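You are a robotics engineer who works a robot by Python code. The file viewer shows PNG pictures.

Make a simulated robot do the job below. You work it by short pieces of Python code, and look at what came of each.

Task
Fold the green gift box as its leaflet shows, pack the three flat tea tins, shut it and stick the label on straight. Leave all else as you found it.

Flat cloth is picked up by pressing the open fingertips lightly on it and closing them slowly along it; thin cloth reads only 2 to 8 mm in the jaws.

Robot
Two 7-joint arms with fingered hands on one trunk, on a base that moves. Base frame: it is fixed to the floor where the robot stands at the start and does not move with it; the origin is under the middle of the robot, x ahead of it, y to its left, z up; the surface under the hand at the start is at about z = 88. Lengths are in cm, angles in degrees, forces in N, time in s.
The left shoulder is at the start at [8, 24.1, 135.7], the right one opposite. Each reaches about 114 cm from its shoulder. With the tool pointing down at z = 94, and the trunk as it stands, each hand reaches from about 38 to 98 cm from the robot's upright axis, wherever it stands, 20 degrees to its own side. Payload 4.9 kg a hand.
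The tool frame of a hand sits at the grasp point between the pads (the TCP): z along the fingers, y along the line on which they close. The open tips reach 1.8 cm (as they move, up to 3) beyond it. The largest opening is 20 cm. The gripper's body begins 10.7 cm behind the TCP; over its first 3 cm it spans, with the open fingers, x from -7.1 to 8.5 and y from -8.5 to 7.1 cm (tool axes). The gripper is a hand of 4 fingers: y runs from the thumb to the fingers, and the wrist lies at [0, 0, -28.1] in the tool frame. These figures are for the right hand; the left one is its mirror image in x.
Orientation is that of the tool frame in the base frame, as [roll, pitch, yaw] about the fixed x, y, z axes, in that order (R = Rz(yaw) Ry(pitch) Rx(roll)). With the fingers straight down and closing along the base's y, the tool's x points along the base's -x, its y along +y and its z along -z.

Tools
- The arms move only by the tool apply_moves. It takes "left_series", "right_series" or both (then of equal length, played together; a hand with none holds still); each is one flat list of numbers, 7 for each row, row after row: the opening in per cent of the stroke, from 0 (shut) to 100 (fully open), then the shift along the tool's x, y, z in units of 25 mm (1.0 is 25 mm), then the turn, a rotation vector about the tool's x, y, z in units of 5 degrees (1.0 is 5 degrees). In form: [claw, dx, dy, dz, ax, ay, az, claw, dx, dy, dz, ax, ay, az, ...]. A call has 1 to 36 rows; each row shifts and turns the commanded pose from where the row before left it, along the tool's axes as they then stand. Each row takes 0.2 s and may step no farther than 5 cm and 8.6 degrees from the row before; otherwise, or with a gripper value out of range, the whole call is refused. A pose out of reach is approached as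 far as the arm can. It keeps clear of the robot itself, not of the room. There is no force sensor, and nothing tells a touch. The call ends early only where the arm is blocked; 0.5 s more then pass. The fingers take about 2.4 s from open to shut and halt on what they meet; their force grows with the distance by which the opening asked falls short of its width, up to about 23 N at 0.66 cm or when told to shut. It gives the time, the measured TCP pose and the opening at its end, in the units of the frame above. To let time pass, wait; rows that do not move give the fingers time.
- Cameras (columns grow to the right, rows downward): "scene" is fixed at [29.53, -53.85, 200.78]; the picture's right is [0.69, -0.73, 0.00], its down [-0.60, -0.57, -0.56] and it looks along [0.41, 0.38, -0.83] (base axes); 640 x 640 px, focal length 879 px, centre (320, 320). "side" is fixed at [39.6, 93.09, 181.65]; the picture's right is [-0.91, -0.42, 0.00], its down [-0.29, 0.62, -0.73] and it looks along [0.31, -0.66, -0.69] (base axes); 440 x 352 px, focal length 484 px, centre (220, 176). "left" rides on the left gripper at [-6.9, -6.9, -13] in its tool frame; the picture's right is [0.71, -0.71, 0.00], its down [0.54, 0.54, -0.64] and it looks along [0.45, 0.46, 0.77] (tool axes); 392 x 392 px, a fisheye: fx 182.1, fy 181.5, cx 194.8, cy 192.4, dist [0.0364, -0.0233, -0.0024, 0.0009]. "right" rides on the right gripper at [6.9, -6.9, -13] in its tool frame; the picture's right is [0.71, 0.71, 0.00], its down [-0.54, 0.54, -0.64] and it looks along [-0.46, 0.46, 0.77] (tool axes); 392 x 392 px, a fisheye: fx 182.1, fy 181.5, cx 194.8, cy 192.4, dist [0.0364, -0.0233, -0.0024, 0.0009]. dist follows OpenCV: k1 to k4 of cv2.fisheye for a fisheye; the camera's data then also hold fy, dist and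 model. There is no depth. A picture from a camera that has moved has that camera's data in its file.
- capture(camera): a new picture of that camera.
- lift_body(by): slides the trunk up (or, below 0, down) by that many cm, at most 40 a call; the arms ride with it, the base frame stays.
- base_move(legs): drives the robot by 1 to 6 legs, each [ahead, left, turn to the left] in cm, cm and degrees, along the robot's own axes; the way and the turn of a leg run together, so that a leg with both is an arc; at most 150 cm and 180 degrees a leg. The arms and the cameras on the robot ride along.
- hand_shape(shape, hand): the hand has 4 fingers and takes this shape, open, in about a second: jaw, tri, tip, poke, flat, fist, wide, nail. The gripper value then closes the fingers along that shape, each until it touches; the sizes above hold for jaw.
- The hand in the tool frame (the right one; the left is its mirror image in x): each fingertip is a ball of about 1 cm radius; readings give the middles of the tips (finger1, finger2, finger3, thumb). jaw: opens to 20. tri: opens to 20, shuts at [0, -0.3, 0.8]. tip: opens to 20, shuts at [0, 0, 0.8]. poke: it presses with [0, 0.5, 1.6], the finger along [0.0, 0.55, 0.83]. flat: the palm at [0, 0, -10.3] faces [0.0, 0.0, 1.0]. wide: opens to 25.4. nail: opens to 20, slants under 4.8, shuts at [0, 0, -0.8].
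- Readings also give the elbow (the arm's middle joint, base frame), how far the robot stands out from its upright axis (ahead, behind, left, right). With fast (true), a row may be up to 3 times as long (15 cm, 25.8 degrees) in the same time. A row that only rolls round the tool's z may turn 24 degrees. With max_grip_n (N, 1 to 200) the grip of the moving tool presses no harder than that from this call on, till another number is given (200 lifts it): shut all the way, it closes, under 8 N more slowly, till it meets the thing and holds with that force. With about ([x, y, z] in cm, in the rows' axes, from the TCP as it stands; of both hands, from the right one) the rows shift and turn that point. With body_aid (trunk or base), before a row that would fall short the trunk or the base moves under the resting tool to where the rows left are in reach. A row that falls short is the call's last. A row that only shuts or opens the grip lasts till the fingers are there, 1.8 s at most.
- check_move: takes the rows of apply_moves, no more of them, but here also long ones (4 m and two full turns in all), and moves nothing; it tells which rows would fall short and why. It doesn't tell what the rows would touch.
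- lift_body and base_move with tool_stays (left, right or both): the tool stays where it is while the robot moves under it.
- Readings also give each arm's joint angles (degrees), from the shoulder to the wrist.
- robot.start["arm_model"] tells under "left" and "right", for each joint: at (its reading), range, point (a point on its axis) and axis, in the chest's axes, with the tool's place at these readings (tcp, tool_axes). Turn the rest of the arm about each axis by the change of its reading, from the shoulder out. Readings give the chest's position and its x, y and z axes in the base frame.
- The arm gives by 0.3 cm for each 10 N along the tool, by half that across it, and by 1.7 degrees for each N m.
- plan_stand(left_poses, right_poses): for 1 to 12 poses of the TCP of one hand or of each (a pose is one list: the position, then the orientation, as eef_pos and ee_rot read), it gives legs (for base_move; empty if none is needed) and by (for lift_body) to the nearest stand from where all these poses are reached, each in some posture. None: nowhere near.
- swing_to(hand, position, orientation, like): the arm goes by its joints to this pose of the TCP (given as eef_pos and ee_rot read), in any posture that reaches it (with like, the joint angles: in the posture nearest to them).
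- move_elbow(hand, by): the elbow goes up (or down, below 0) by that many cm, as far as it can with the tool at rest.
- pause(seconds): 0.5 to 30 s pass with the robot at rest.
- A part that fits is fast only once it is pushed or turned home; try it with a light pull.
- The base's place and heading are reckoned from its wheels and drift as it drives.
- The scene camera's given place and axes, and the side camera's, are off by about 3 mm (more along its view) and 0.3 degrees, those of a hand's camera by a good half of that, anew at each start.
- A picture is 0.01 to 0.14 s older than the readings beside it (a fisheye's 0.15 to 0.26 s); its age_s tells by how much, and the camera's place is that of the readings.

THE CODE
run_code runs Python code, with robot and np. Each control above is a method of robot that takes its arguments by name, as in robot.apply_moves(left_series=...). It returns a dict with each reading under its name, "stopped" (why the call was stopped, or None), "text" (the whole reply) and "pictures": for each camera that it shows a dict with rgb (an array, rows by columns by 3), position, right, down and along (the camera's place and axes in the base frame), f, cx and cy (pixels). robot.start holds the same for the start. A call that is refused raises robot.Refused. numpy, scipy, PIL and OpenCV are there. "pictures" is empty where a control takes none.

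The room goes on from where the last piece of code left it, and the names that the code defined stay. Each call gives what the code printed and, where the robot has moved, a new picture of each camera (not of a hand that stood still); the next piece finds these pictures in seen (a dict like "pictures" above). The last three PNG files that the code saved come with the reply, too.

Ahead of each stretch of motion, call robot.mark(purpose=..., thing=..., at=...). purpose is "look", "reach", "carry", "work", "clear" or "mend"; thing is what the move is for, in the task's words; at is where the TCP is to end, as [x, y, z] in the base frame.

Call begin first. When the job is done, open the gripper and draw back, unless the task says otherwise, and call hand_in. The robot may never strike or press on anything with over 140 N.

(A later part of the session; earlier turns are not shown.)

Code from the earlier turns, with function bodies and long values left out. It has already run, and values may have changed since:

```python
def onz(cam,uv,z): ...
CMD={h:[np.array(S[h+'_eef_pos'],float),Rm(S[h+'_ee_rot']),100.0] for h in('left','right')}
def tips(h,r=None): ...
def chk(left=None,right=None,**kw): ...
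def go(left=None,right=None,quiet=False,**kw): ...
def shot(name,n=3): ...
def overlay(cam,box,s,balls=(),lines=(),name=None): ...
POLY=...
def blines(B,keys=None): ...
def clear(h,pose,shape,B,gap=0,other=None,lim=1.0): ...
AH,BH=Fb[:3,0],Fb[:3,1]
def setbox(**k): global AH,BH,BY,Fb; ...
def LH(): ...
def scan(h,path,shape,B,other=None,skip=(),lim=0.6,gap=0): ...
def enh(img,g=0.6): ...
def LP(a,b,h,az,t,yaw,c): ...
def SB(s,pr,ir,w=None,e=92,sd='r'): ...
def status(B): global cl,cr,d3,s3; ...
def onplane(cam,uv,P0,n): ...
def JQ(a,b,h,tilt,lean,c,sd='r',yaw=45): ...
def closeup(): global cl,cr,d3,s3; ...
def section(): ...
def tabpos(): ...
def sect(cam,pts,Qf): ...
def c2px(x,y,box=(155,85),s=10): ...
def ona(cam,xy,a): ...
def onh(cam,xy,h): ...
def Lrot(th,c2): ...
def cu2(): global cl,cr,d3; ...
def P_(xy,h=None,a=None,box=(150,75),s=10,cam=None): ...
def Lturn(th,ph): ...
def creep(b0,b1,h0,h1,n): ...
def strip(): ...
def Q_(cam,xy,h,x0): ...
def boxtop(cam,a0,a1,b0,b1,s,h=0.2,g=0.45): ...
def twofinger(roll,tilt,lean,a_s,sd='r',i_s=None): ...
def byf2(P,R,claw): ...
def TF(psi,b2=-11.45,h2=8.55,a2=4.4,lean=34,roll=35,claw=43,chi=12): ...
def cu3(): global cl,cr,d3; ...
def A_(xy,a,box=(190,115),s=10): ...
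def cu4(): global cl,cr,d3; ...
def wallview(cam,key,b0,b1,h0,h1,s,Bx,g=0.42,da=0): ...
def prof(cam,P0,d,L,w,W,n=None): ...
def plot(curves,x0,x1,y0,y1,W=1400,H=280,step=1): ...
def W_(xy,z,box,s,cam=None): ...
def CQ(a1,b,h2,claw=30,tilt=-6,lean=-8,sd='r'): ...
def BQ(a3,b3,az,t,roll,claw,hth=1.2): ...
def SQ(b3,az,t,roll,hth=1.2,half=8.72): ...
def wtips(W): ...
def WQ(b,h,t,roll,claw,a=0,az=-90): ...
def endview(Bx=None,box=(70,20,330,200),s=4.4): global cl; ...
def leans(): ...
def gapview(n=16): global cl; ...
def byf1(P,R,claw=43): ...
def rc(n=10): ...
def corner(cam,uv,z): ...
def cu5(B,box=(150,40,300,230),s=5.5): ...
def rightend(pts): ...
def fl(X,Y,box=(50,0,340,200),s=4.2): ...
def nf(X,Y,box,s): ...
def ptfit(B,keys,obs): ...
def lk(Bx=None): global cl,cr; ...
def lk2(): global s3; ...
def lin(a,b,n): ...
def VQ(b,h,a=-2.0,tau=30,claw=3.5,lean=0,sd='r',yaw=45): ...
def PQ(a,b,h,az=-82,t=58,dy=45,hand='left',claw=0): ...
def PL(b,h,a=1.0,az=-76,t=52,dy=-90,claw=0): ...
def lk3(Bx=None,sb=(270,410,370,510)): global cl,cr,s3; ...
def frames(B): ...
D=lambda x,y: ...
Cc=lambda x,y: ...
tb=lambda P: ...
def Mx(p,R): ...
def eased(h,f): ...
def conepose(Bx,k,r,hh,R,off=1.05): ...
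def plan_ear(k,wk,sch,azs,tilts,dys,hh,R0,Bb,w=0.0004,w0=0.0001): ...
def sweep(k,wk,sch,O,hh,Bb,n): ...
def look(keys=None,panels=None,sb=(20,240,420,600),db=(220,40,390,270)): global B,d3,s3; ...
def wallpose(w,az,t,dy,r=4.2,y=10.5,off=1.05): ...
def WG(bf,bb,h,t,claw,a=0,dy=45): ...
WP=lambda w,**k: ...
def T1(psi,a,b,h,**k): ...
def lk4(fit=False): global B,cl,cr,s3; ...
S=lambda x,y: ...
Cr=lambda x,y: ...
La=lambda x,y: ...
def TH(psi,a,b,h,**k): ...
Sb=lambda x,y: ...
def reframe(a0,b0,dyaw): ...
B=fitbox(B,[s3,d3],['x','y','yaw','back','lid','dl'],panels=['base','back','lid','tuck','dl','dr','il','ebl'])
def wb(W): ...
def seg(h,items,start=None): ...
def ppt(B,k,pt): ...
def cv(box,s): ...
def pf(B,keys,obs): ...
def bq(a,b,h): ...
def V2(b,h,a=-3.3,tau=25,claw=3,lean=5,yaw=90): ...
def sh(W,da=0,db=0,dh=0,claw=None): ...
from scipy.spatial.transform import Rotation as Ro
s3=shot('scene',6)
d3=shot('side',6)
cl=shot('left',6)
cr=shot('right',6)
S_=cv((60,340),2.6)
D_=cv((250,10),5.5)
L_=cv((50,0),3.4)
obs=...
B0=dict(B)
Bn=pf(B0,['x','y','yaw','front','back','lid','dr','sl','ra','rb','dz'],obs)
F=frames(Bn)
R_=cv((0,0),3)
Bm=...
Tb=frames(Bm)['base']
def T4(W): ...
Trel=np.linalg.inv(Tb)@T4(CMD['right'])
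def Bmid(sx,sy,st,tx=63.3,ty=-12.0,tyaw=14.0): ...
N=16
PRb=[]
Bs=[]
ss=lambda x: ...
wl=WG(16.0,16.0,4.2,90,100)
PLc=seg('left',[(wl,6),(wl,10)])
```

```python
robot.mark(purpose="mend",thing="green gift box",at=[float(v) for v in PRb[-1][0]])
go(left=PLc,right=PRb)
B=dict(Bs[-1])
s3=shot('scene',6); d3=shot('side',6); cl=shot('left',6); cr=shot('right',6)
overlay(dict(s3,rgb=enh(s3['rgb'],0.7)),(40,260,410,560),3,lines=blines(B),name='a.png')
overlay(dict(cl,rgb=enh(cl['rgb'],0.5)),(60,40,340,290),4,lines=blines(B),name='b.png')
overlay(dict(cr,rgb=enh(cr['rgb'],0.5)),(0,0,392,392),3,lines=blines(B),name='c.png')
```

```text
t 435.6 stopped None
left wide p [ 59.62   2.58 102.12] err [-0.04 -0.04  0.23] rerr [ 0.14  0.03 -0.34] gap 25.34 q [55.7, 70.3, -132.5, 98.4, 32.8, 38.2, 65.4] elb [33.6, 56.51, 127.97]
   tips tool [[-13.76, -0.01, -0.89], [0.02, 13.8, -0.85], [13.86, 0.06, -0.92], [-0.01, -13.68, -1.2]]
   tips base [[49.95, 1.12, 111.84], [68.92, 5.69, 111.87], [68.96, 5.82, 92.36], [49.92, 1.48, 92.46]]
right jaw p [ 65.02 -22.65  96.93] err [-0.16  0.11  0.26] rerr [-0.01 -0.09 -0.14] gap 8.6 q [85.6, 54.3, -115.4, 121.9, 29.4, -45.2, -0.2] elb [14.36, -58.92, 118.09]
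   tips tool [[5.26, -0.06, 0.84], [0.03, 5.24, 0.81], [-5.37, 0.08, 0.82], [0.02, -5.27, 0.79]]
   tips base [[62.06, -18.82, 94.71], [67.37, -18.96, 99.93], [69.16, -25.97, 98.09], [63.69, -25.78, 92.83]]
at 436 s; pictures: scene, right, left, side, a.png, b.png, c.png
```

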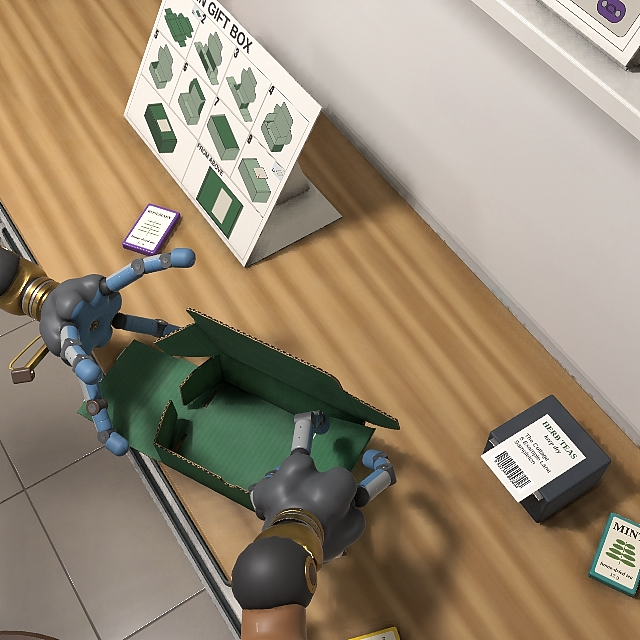

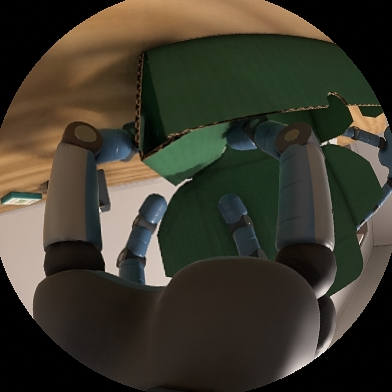

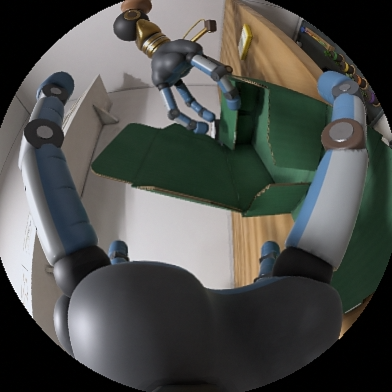

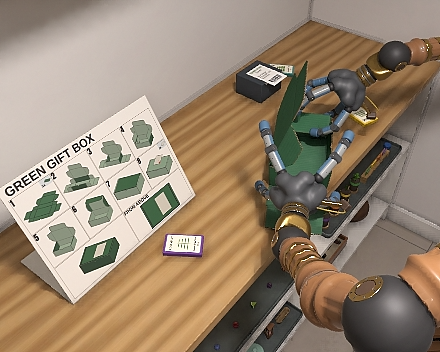

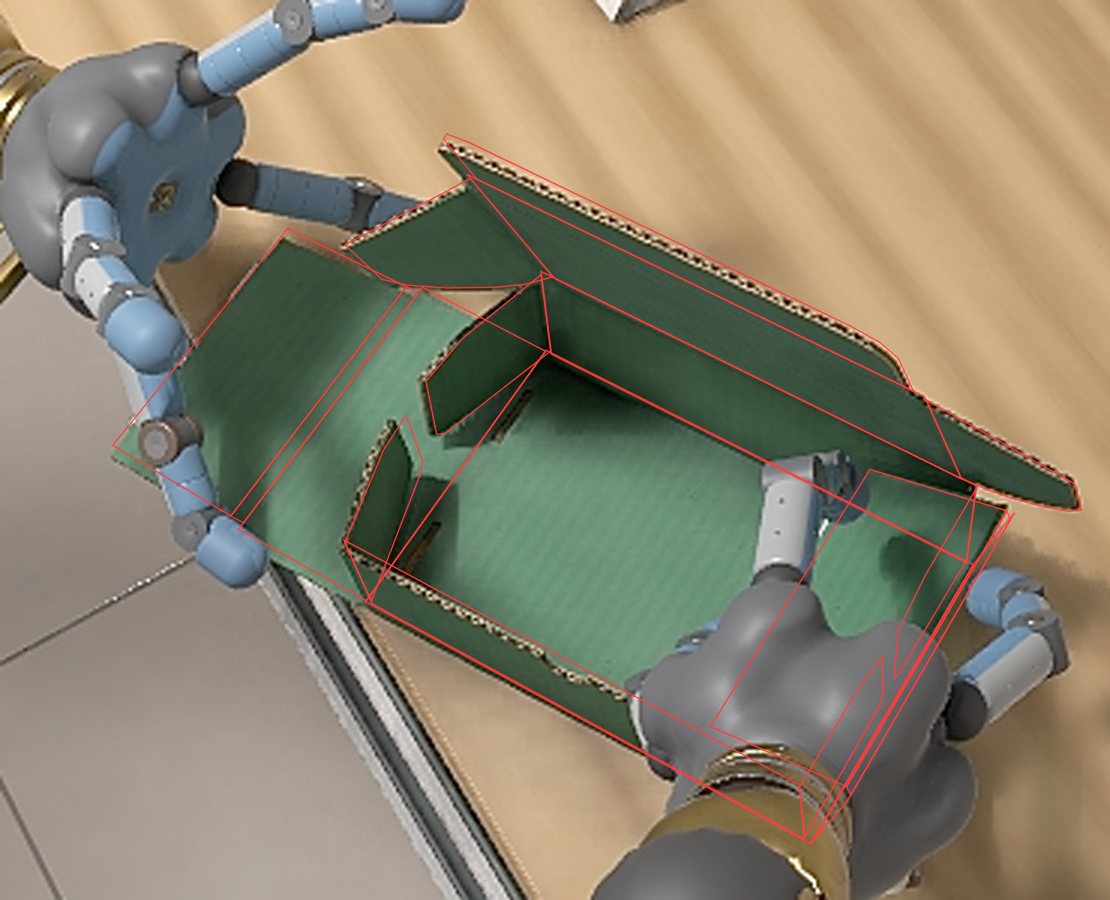

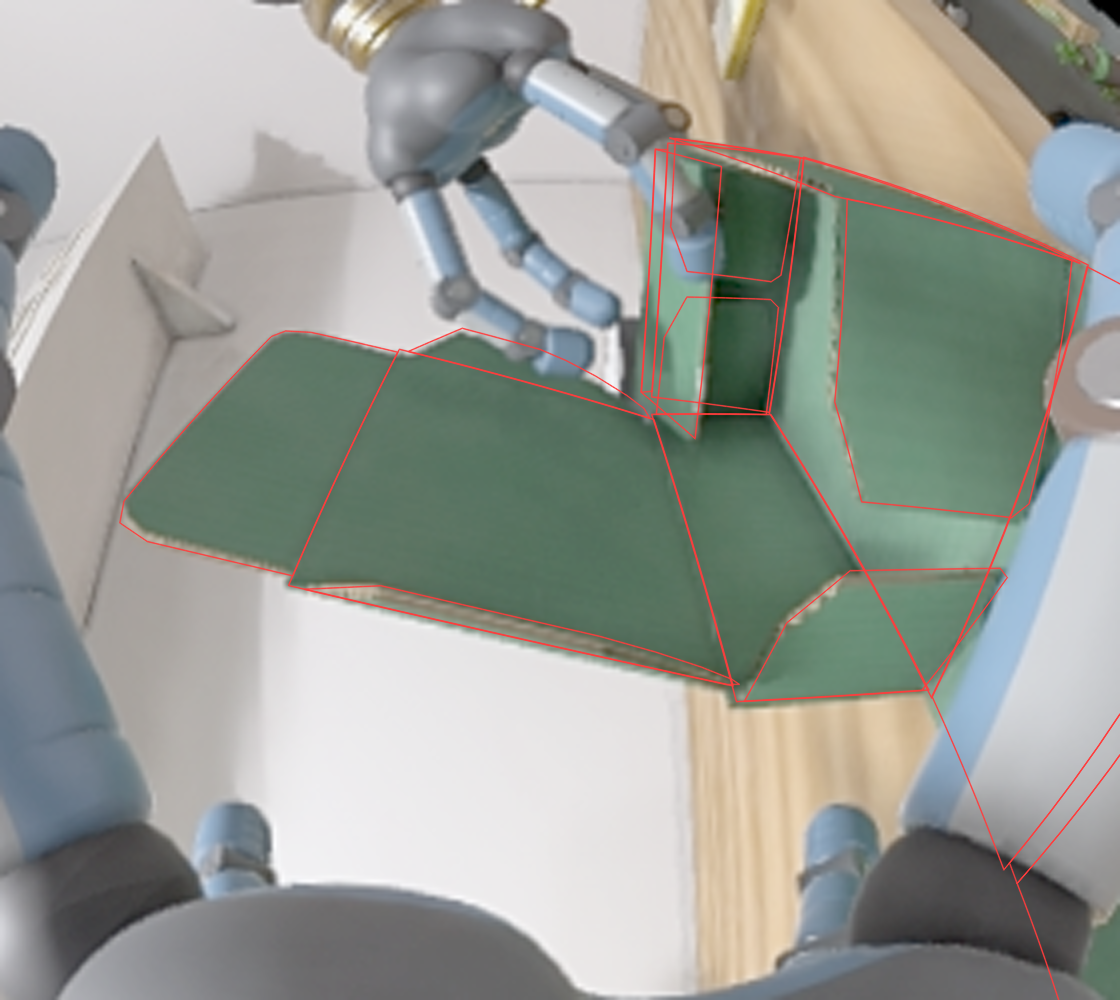

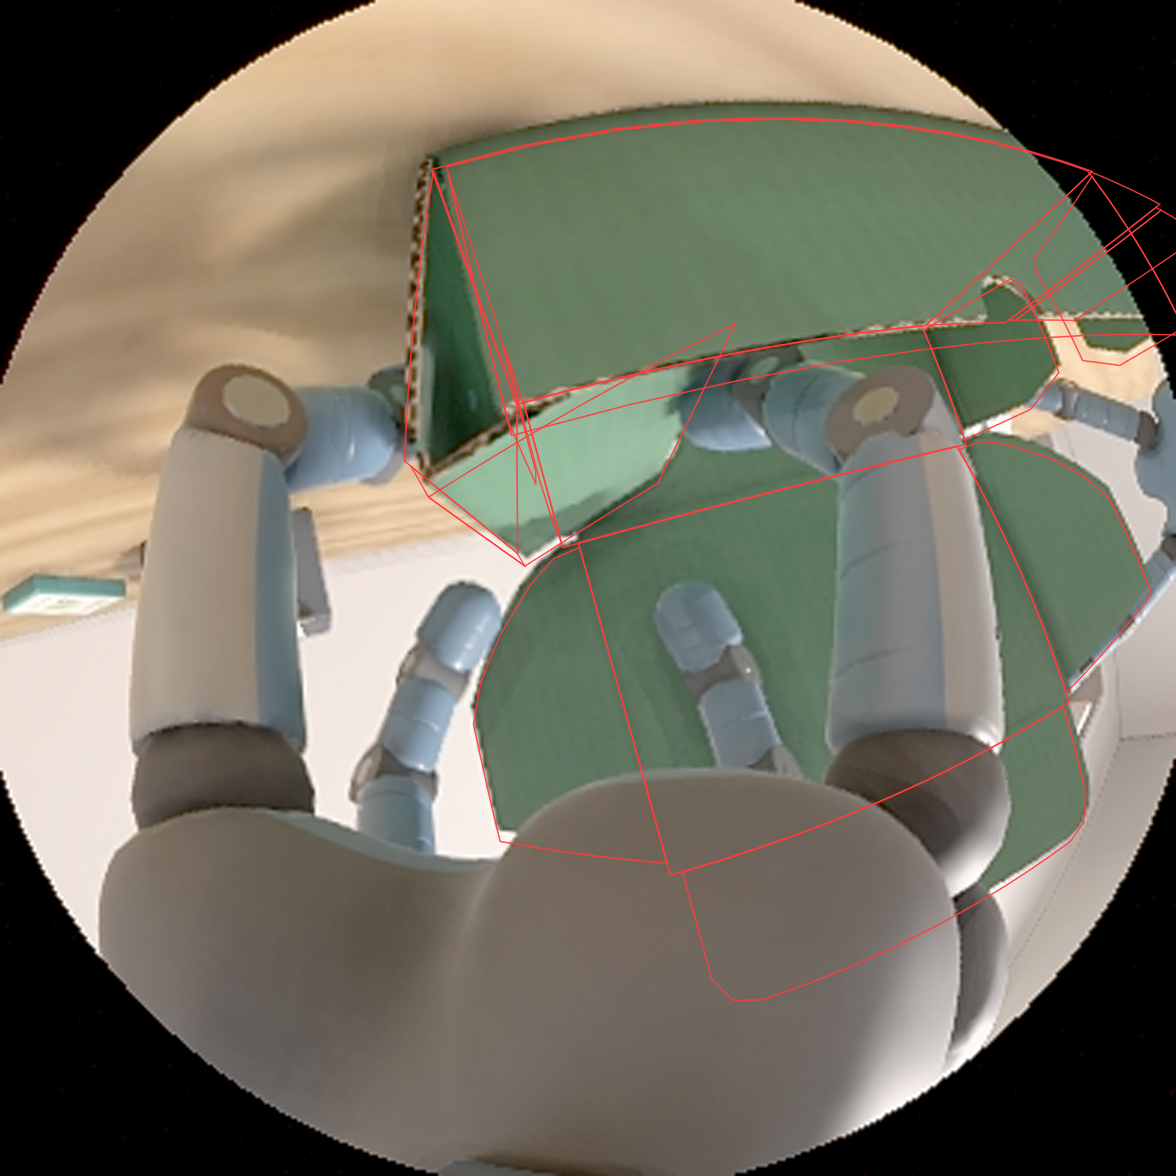

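```python
S_=cv((40,260),3); L_=cv((60,40),4); R_=cv((0,0),3)
obs=[(s3,'il',(7.08,-7.1),S_(284,238)),(s3,'il',(7.08,7.1),S_(111,457)),(s3,'front',(0,-11.55),S_(368,604)),(s3,'front',(7.35,-11.55),S_(343,548)),(s3,'back',(7.33,11.55),S_(540,278)),
(s3,'dr',(6.4,12.05),S_(1075,482)),(s3,'lid',(15.07,10.8),S_(468,182)),(s3,'ir',(0,7.3),S_(1006,508)),
(cl,'back',(7.33,11.55),L_(730,705)),(cl,'lid',(15.07,10.8),L_(288,585)),(cl,'front',(7.35,-11.55),L_(835,198)),(cl,'ir',(7.08,7.1),L_(696,438)),
(cr,'front',(0,11.55),R_(440,160)),(cr,'front',(7.35,11.55),R_(510,408)),(cr,'ir',(0,-7.3),R_(426,478)),(cr,'ir',(0,7.3),R_(524,558))]
B=pf(dict(B,ra=0,rb=0,dz=0),['x','y','yaw','front','back','lid','sr','sl','ir'],obs)
setbox(**{k:B[k] for k in ('x','y','yaw')})
w3=WG(10.3,10.3,3.9,90,100,a=0.1)
print(wb(w3),clear('left',w3,'wide',B,gap=25.4,lim=1.2))
```

```text
{'x': 63.08, 'y': -12.05, 'yaw': 14.1, 'front': 87.72, 'back': 85.78, 'lid': 21.58, 'sr': 76.57, 'sl': -0.37, 'ir': 90.4} [[0.5, 0.2], [0.2, -0.5], [0.4, 1.2], [-0.6, -1.9], [0.1, -2.5], [-0.3, 0.4], [-0.6, -2.3], [-0.9, 1.8], [1.6, -0.8], [0.2, -0.2], [0.0, -2.2], [-0.1, -0.8], [1.3, 0.2], [-0.2, 8.4], [0.0, 5.5], [0.3, 2.3]]
[[ 9.79 10.3   3.8 ]
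 [-9.59 10.3   3.8 ]] th/front:-0.4 th_tip/front:-0.2 f3/back:-0.4 f3_tip/back:-0.2 th/efl:-0.4 th_tip/efl:-0.2 f3/ebl:-0.4 f3_tip/ebl:-0.2
at 436 s; pictures: none, as the robot has not moved
```

```python
w4=[w3[0],w3[1],94]
PLd=seg('left',[(w3,4),(w3,1),(w4,3)])
robot.mark(purpose="work",thing="front and back walls of the green gift box",at=[float(v) for v in w4[0]])
go(left=PLd)
lk4()
P0=[CMD['right'][0].copy(),CMD['right'][1].copy(),CMD['right'][2]]
zt=P0[1][:,2]; print('z tool in box',zt@AH,zt@BH,zt[2])
```

```text
t 438.5 stopped None
left wide p [ 60.65  -3.16 101.45] err [-0.25 -0.22 -0.14] rerr [0.27 0.07 0.02] gap 23.59 q [51.5, 66.2, -128.8, 97.2, 33.8, 33.1, 64.1] elb [35.53, 53.25, 125.04]
   tips tool [[-12.07, -0.03, 0.0], [-0.03, 12.27, 0.04], [13.09, 0.02, -0.47], [-0.01, -12.8, -0.43]]
   tips base [[52.36, -5.29, 109.96], [69.06, -1.13, 110.15], [69.51, -0.4, 92.21], [51.75, -4.91, 92.41]]
L [[9.08, 9.73, 4.11], [-9.25, 9.69, 4.31]]
R [[-2.64, -6.37, 6.59], [2.47, -7.79, 11.82], [2.5, -15.03, 9.99], [-2.76, -13.52, 4.72]] cmd [[-0.58, -9.69, 7.61], [0.69, -10.05, 8.89]]
z tool in box 0.7225919713902419 0.17376211204680478 -0.6690796449596997
at 438 s; pictures: scene, left, side, a.png, c.png, b.png
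```

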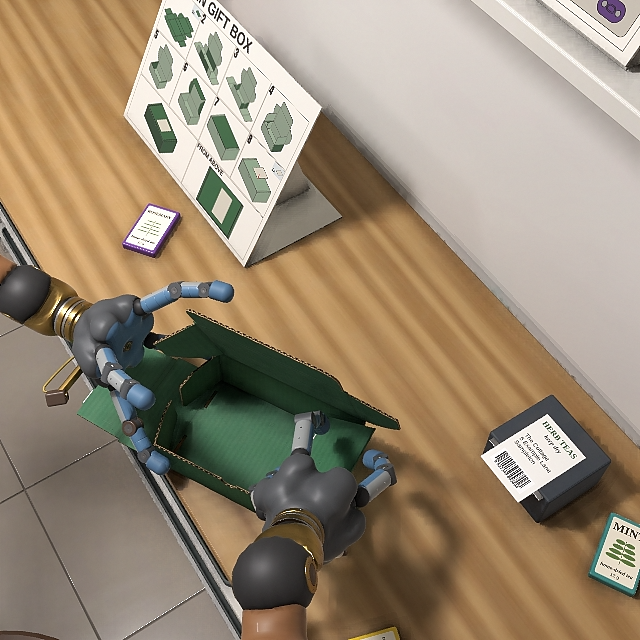

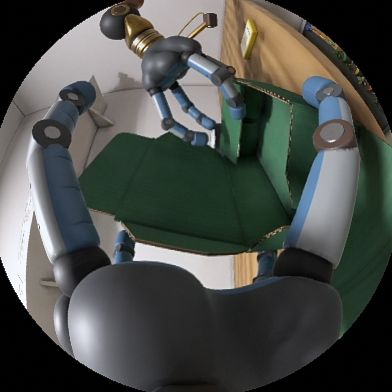

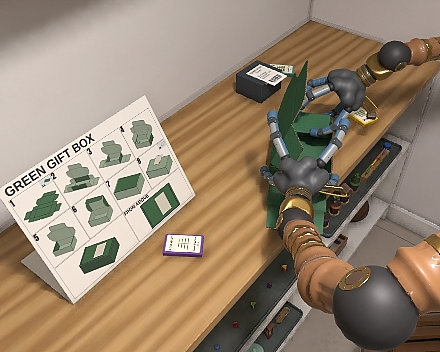

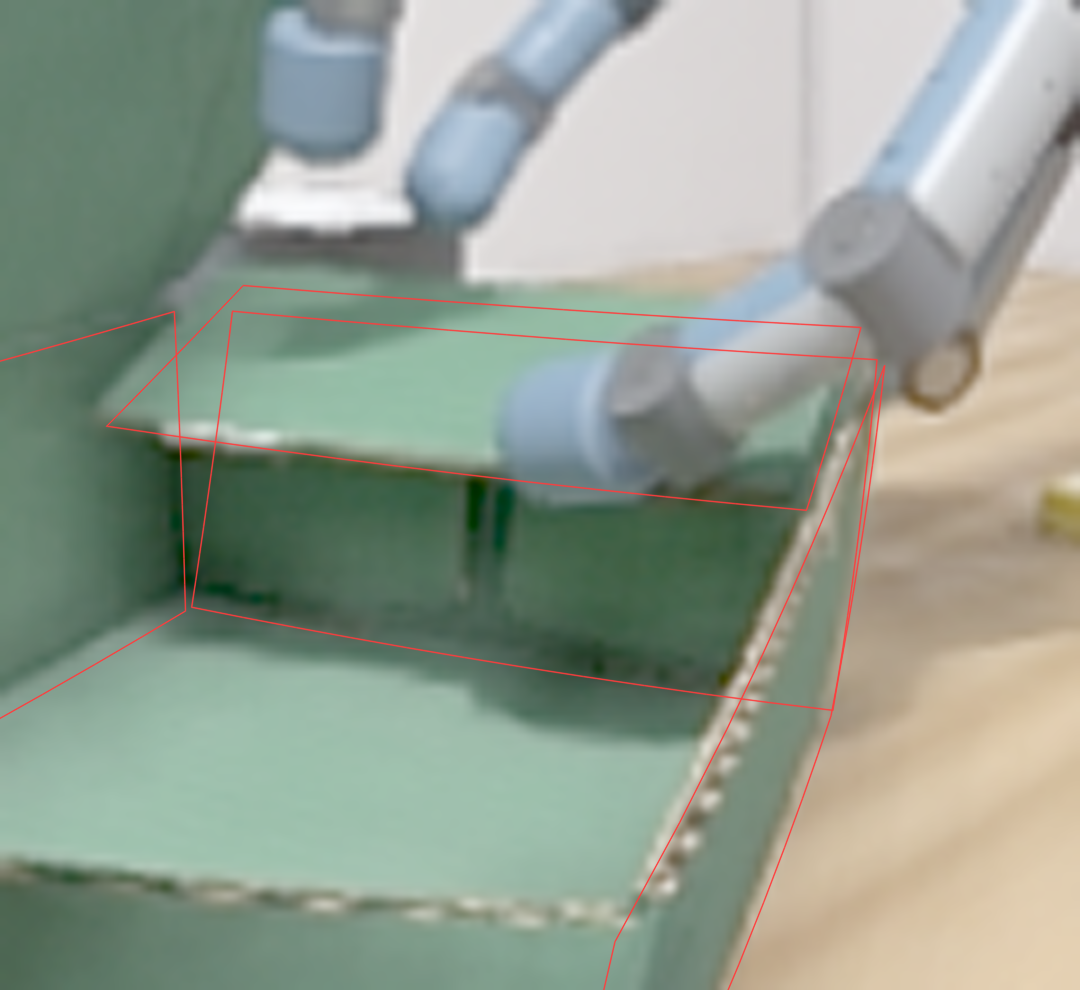

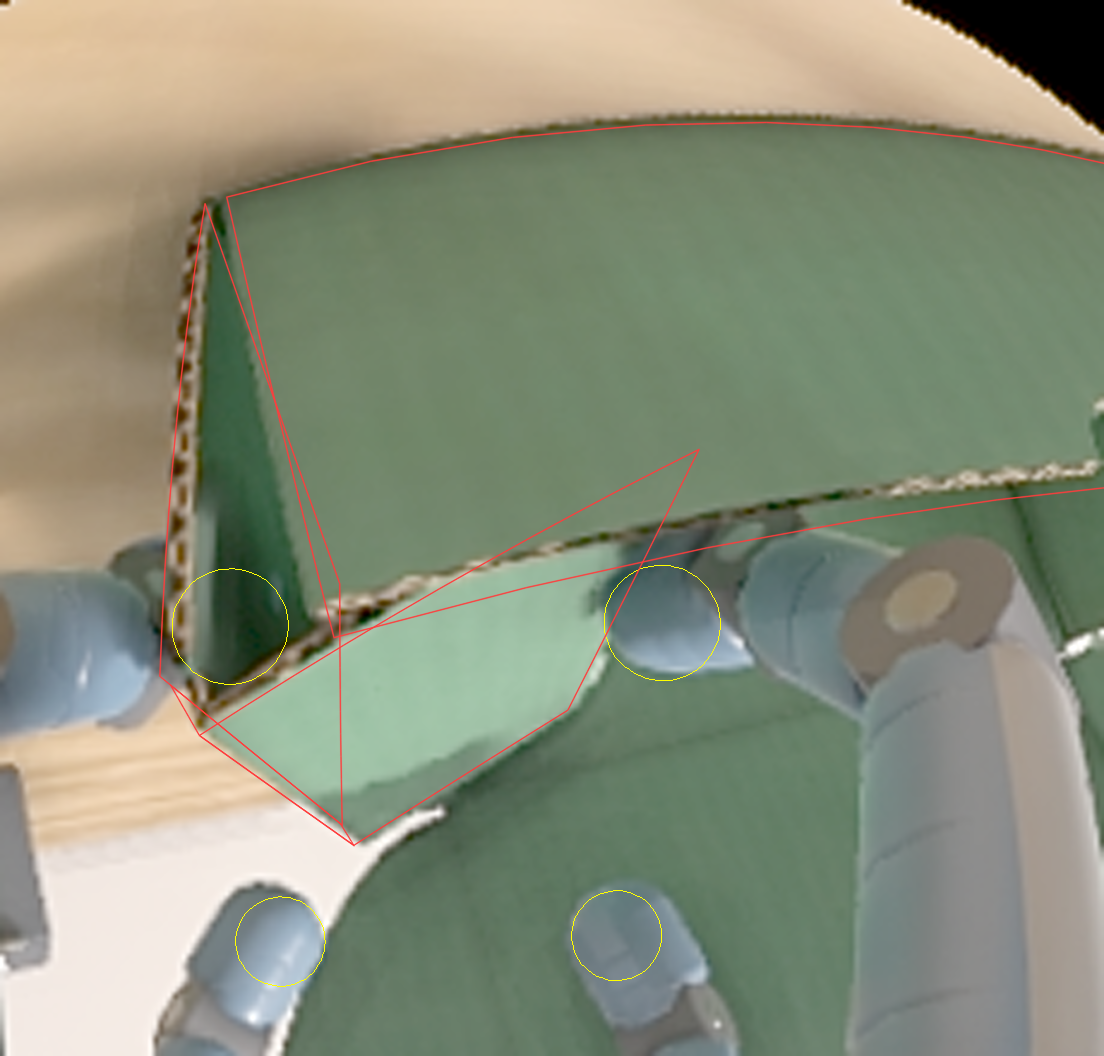

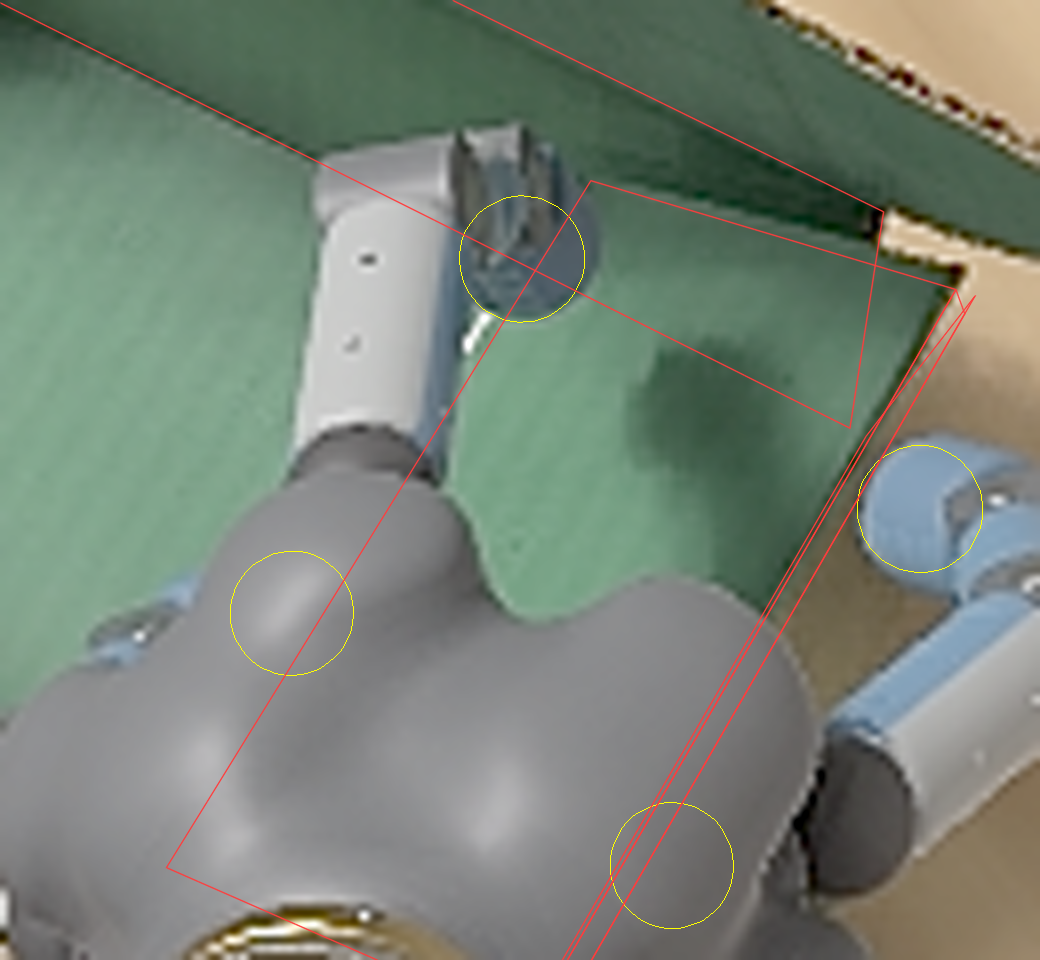

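```python
Bo=dict(B,sr=64,pr=15,ir=75)
Po=sh(P0,0,-0.5,0.6,claw=62)
print(clear('right',Po,'jaw',Bo,gap=12.4,lim=1.0))
robot.mark(purpose="clear",thing="right side wall of the green gift box",at=[float(v) for v in Po[0]])
go(right=seg('right',[(sh(P0,claw=62),1),(Po,2)]))
lk4()
```

```text
f1/front:0.8 th/sr:-0.3 th_tip/sr:-0.1 th/pr:-0.2 th_tip/pr:0.6 th/ir:0.2
t 440.1 stopped None
right jaw p [ 65.16 -23.11  97.5 ] err [-0.15  0.14  0.23] rerr [-0.01  0.05 -0.07] gap 12.45 q [85.5, 55.1, -114.8, 122.3, 30.3, -45.4, -0.2] elb [14.59, -59.26, 118.81]
   tips tool [[7.24, 0.08, 0.82], [-0.06, 7.13, 0.73], [-7.06, 0.03, 0.86], [-0.02, -7.22, 0.76]]
   tips base [[60.9, -17.85, 94.79], [68.18, -18.28, 101.85], [70.44, -27.6, 99.1], [63.14, -27.54, 92.11]]
L [[8.91, 9.69, 4.21], [-9.34, 9.72, 4.16]]
R [[-3.52, -5.1, 6.69], [3.43, -7.29, 13.75], [3.35, -16.87, 11.0], [-3.71, -15.04, 4.01]] cmd [[-3.42, -5.34, 6.4], [3.62, -7.34, 13.48]]
at 440 s; pictures: scene, right, side, a.png, c.png, b.png
```

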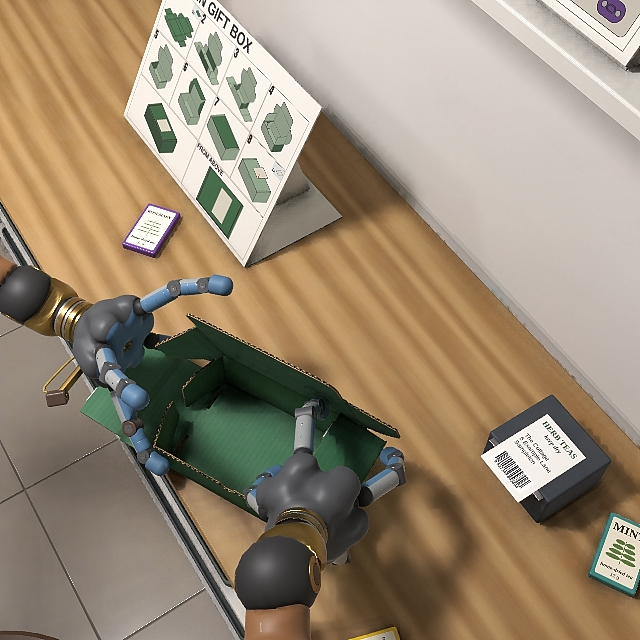

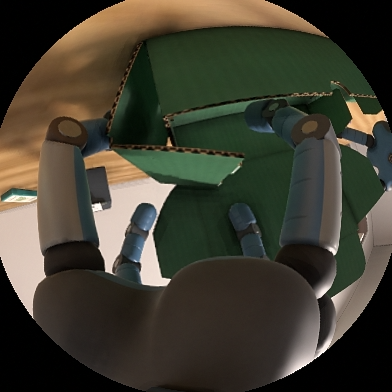

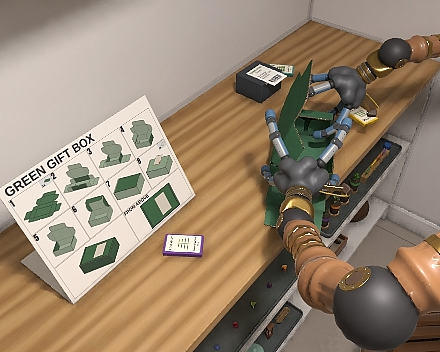

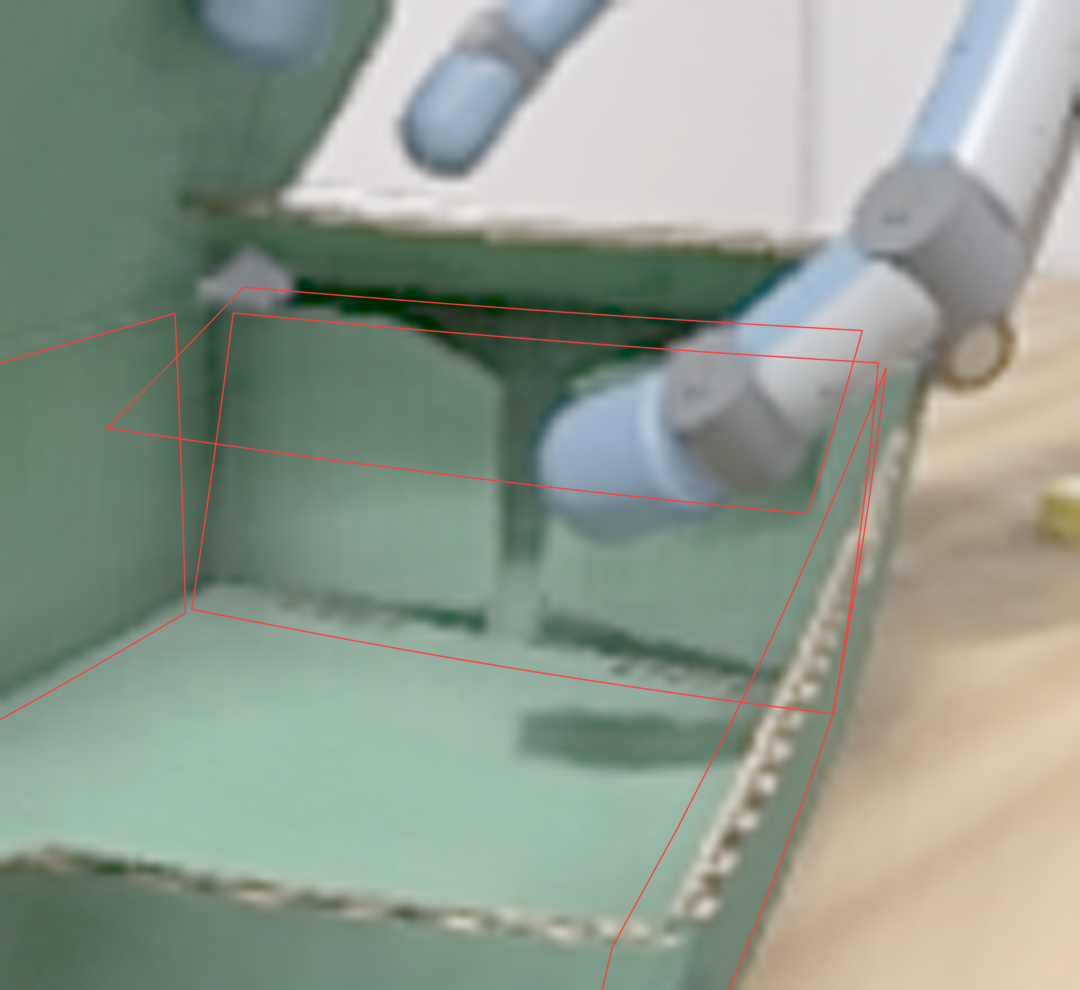

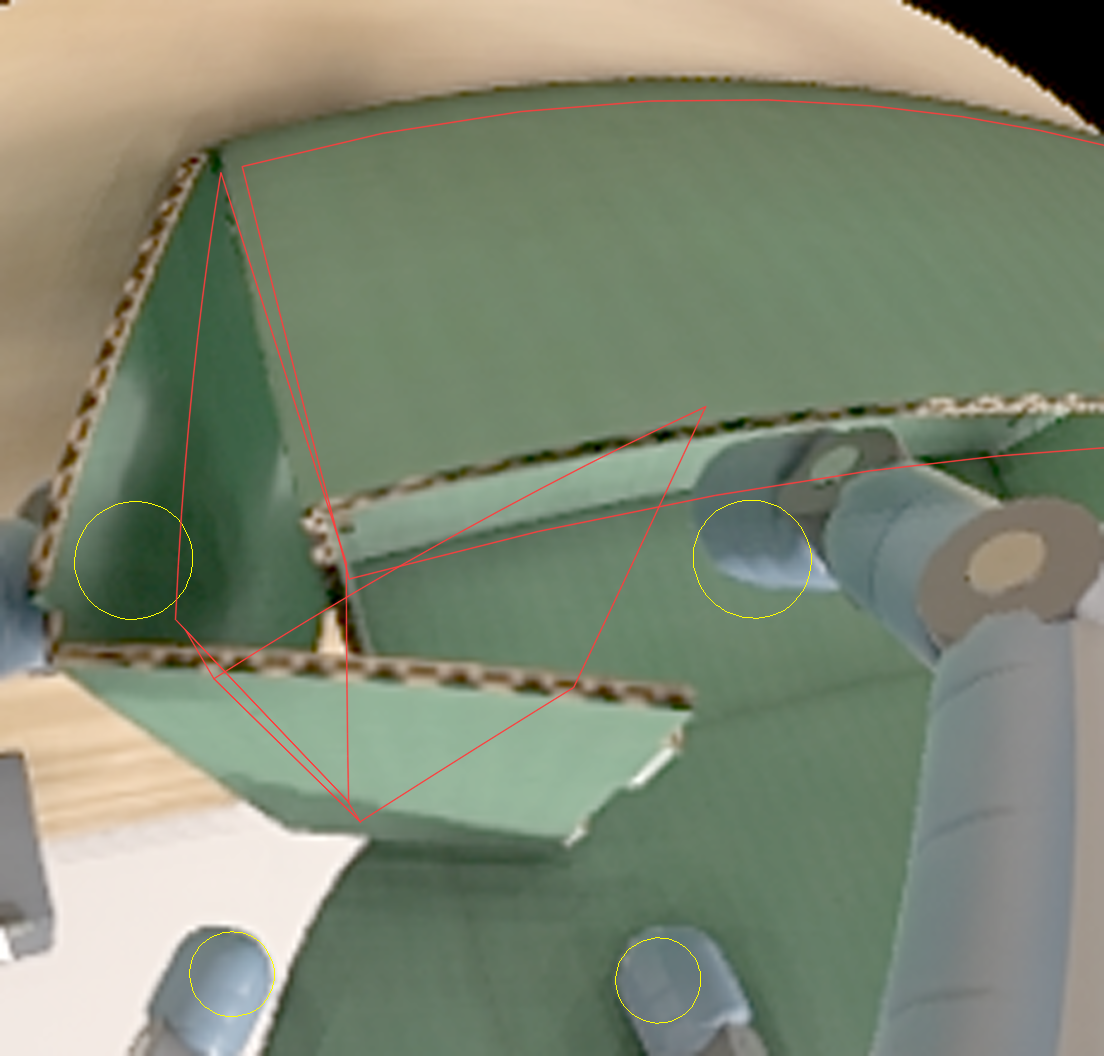

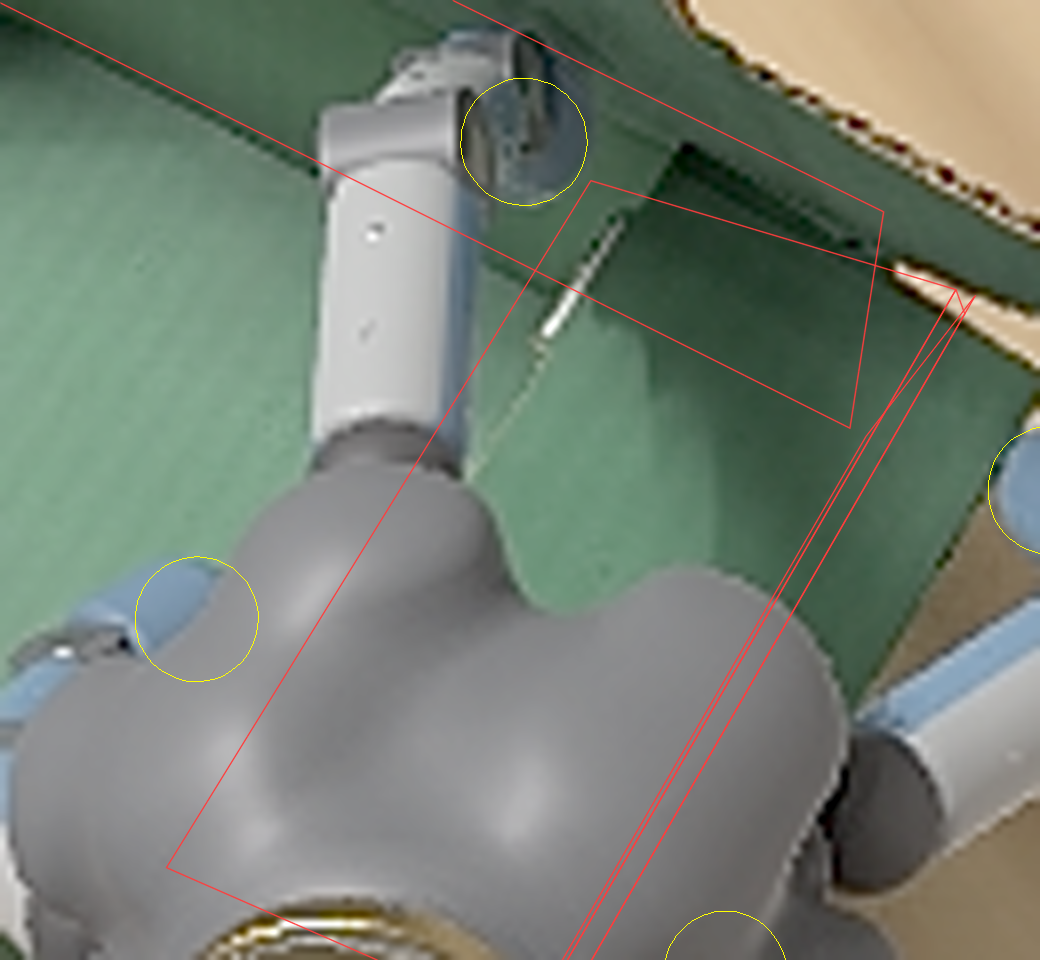

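```python
obs=[(cr,'front',(0,11.55),Cr(222,150)),(cr,'front',(7.35,11.55),Cr(312,515)),(cr,'sr',(7.28,-7.68),Cr(36,598)),(cr,'ir',(0,-7.3),Cr(56,655)),(cr,'ir',(7.08,-7.1),Cr(692,698)),(cr,'ir',(0,7.3),Cr(288,828)),(cr,'ir',(7.08,7.1),Cr(565,848)),
(cl,'back',(0,-11.55),La(215,583)),(cl,'front',(7.35,-11.55),La(690,925)),(cl,'ir',(7.08,7.1),La(182,200)),(cl,'back',(7.33,-11.55),La(205,300)),(s3,'ir',(7.08,7.1),Sb(685,146))]
B=pf(dict(B,sr=64,pr=15,ir=75),['x','y','yaw','front','back','sr','pr','ir'],obs)
overlay(dict(s3,rgb=enh(s3['rgb'],0.7)),(40,260,410,560),3,lines=blines(B),name='a.png')
overlay(dict(cl,rgb=enh(cl['rgb'],0.5)),(60,40,340,290),4,lines=blines(B),name='b.png')
overlay(dict(cr,rgb=enh(cr['rgb'],0.5)),(0,0,392,392),3,lines=blines(B),name='c.png')
```

```text
{'x': 63.04, 'y': -12.53, 'yaw': 12.11, 'front': 81.19, 'back': 84.53, 'sr': 66.39, 'pr': 26.64, 'ir': 69.33} [[-0.0, -1.3], [0.3, 0.9], [-0.5, 1.8], [0.7, 3.9], [1.3, 0.7], [-1.7, -0.5], [-5.1, -2.5], [2.8, -0.6], [4.0, -0.4], [3.9, 0.5], [1.2, -0.0], [0.9, 0.1]]
at 440 s; pictures: a.png, b.png, c.png
```

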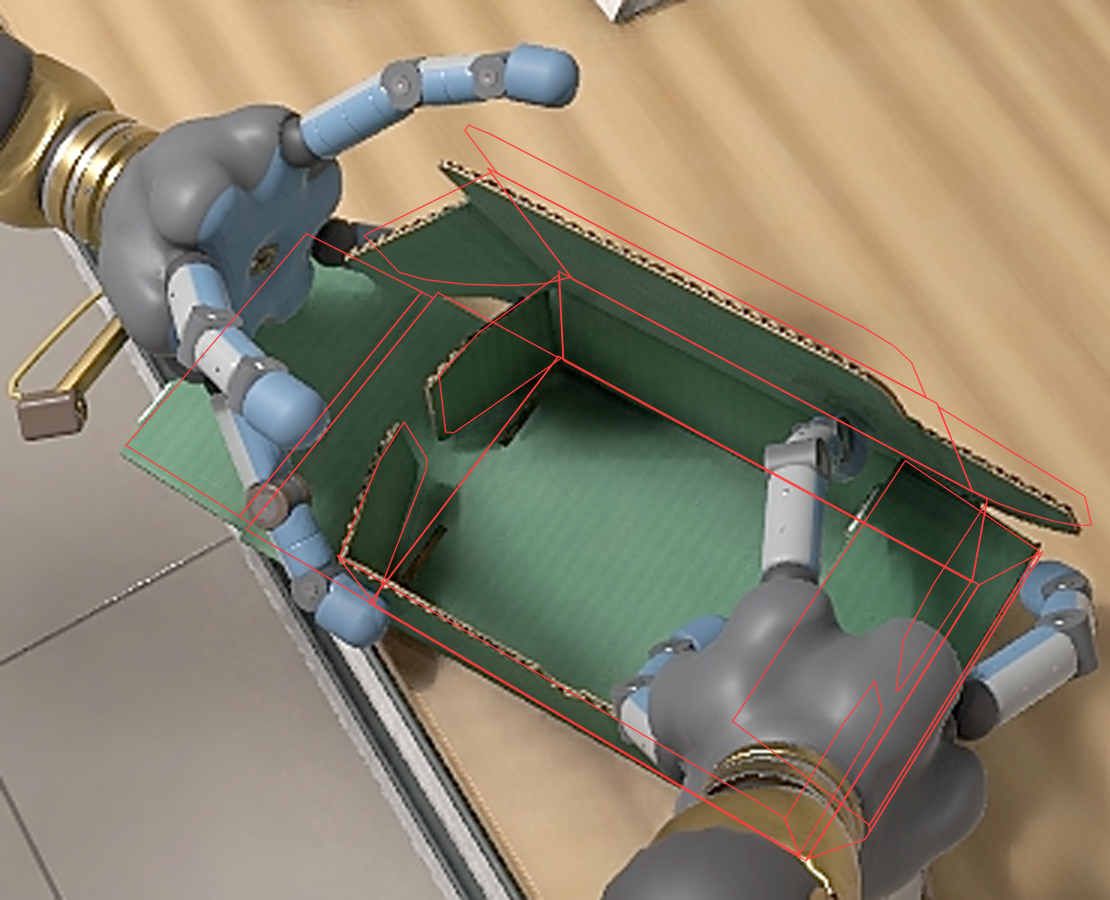

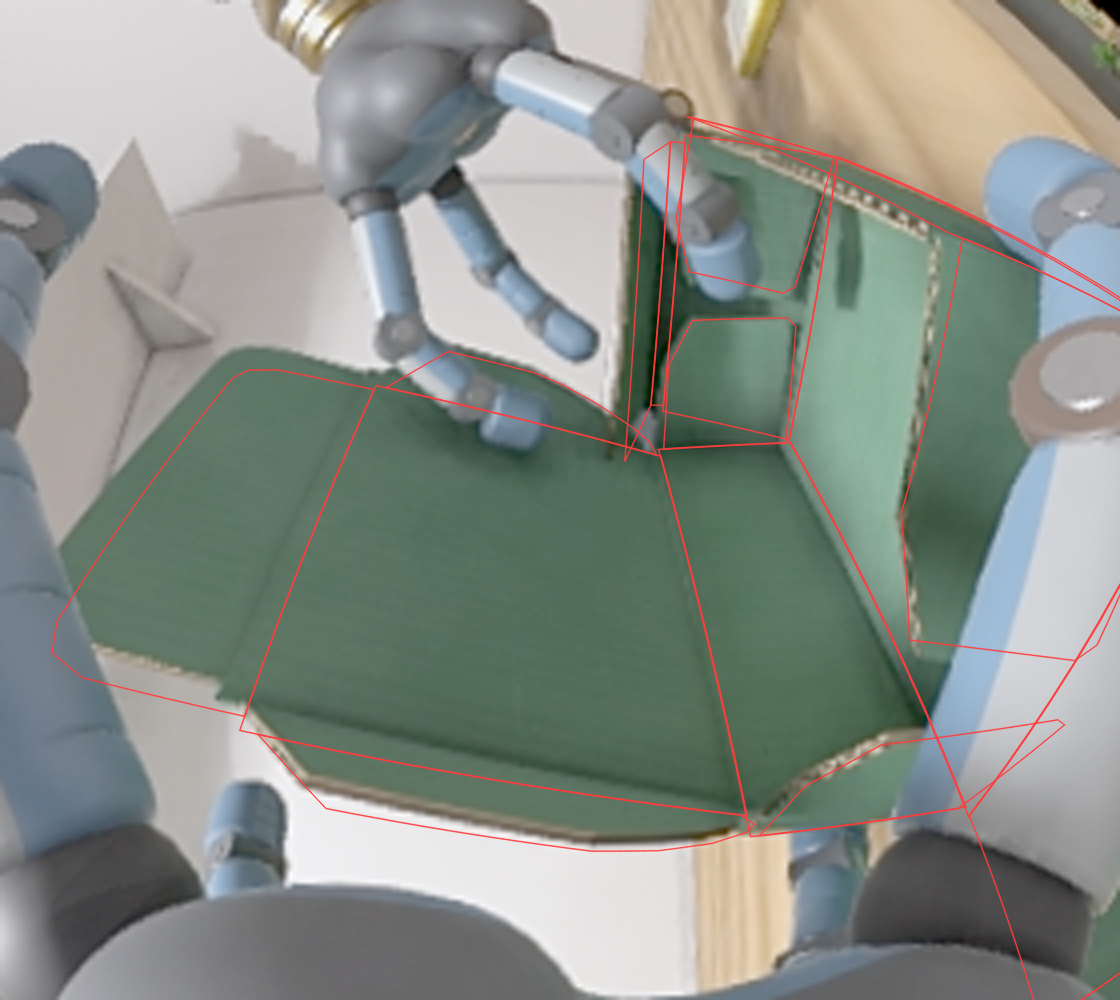

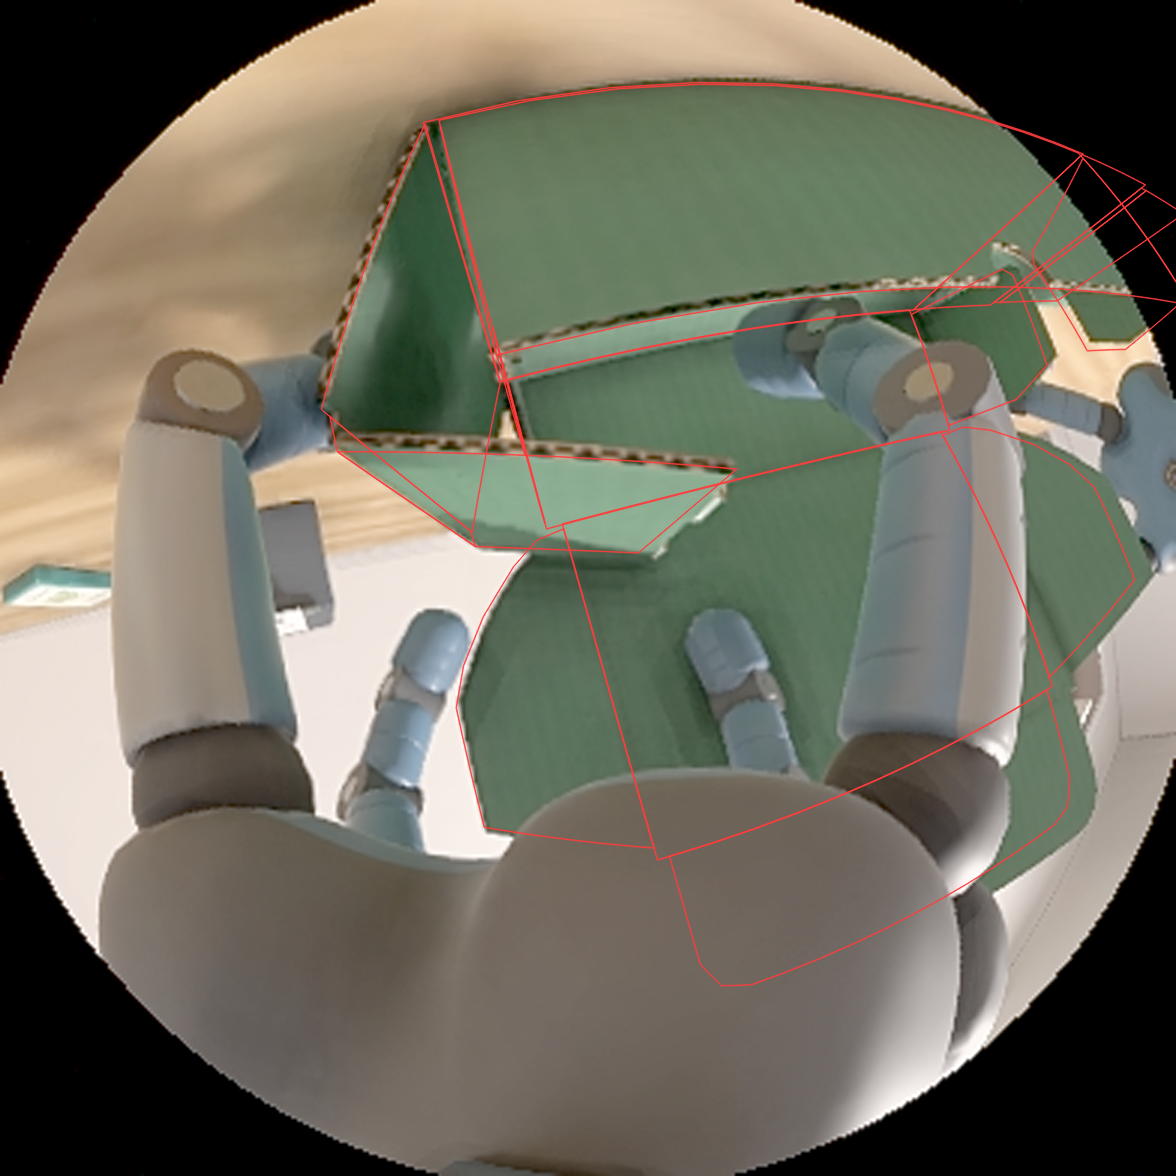

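```python
B.update(x=62.85,y=-12.5,yaw=12.8,front=84,back=86,lid=23)
setbox(**{k:B[k] for k in ('x','y','yaw')})
P0=[CMD['right'][0].copy(),CMD['right'][1].copy(),CMD['right'][2]]
P1=sh(P0,-2.2,-1.6,2.0); P2=sh(P0,-4.5,-3.0,7.5)
P3a=V2(-18.5,14.5,a=-4.5); P3=V2(-17.8,11.0)
print('turn',np.degrees(Ro.from_matrix(P3[1]@P0[1].T).magnitude()))
PR=seg('right',[(P1,2),(P2,3),(P3a,10),(P3,3)])
print(scan('right',PR[:5],'jaw',B,gap=12.4,lim=0.7))
for i,p in enumerate(PR[5:]):
    g=max(0.6,12.4-1.5*i); s=clear('right',p,'jaw',B,gap=g,lim=0.8)
    if s: print(i+5,g,s)
r=chk(right=PR)
```

```text
turn 58.83127480465179
0 [ 64.4 -24.3  98.3] th/sr:0.1 th_tip/sr:0.3 th/pr:0.1 th_tip/pr:0.3 f1/ir:0.4 th/ir:0.4
1 [ 63.5 -25.3  99.3] f1/ir:-0.2 f1_tip/ir:-0.1
2 [ 62.9 -25.9 101.1] f1_tip/ir:0.0
True
every row is in reach
right fingertips at the last pose, as now bent (base frame): [[56.8, -33.2, 98.1], [62.1, -25.3, 101.8], [70.7, -30.0, 99.4], [65.5, -37.9, 95.7]]
at 440 s; pictures: scene, side
```

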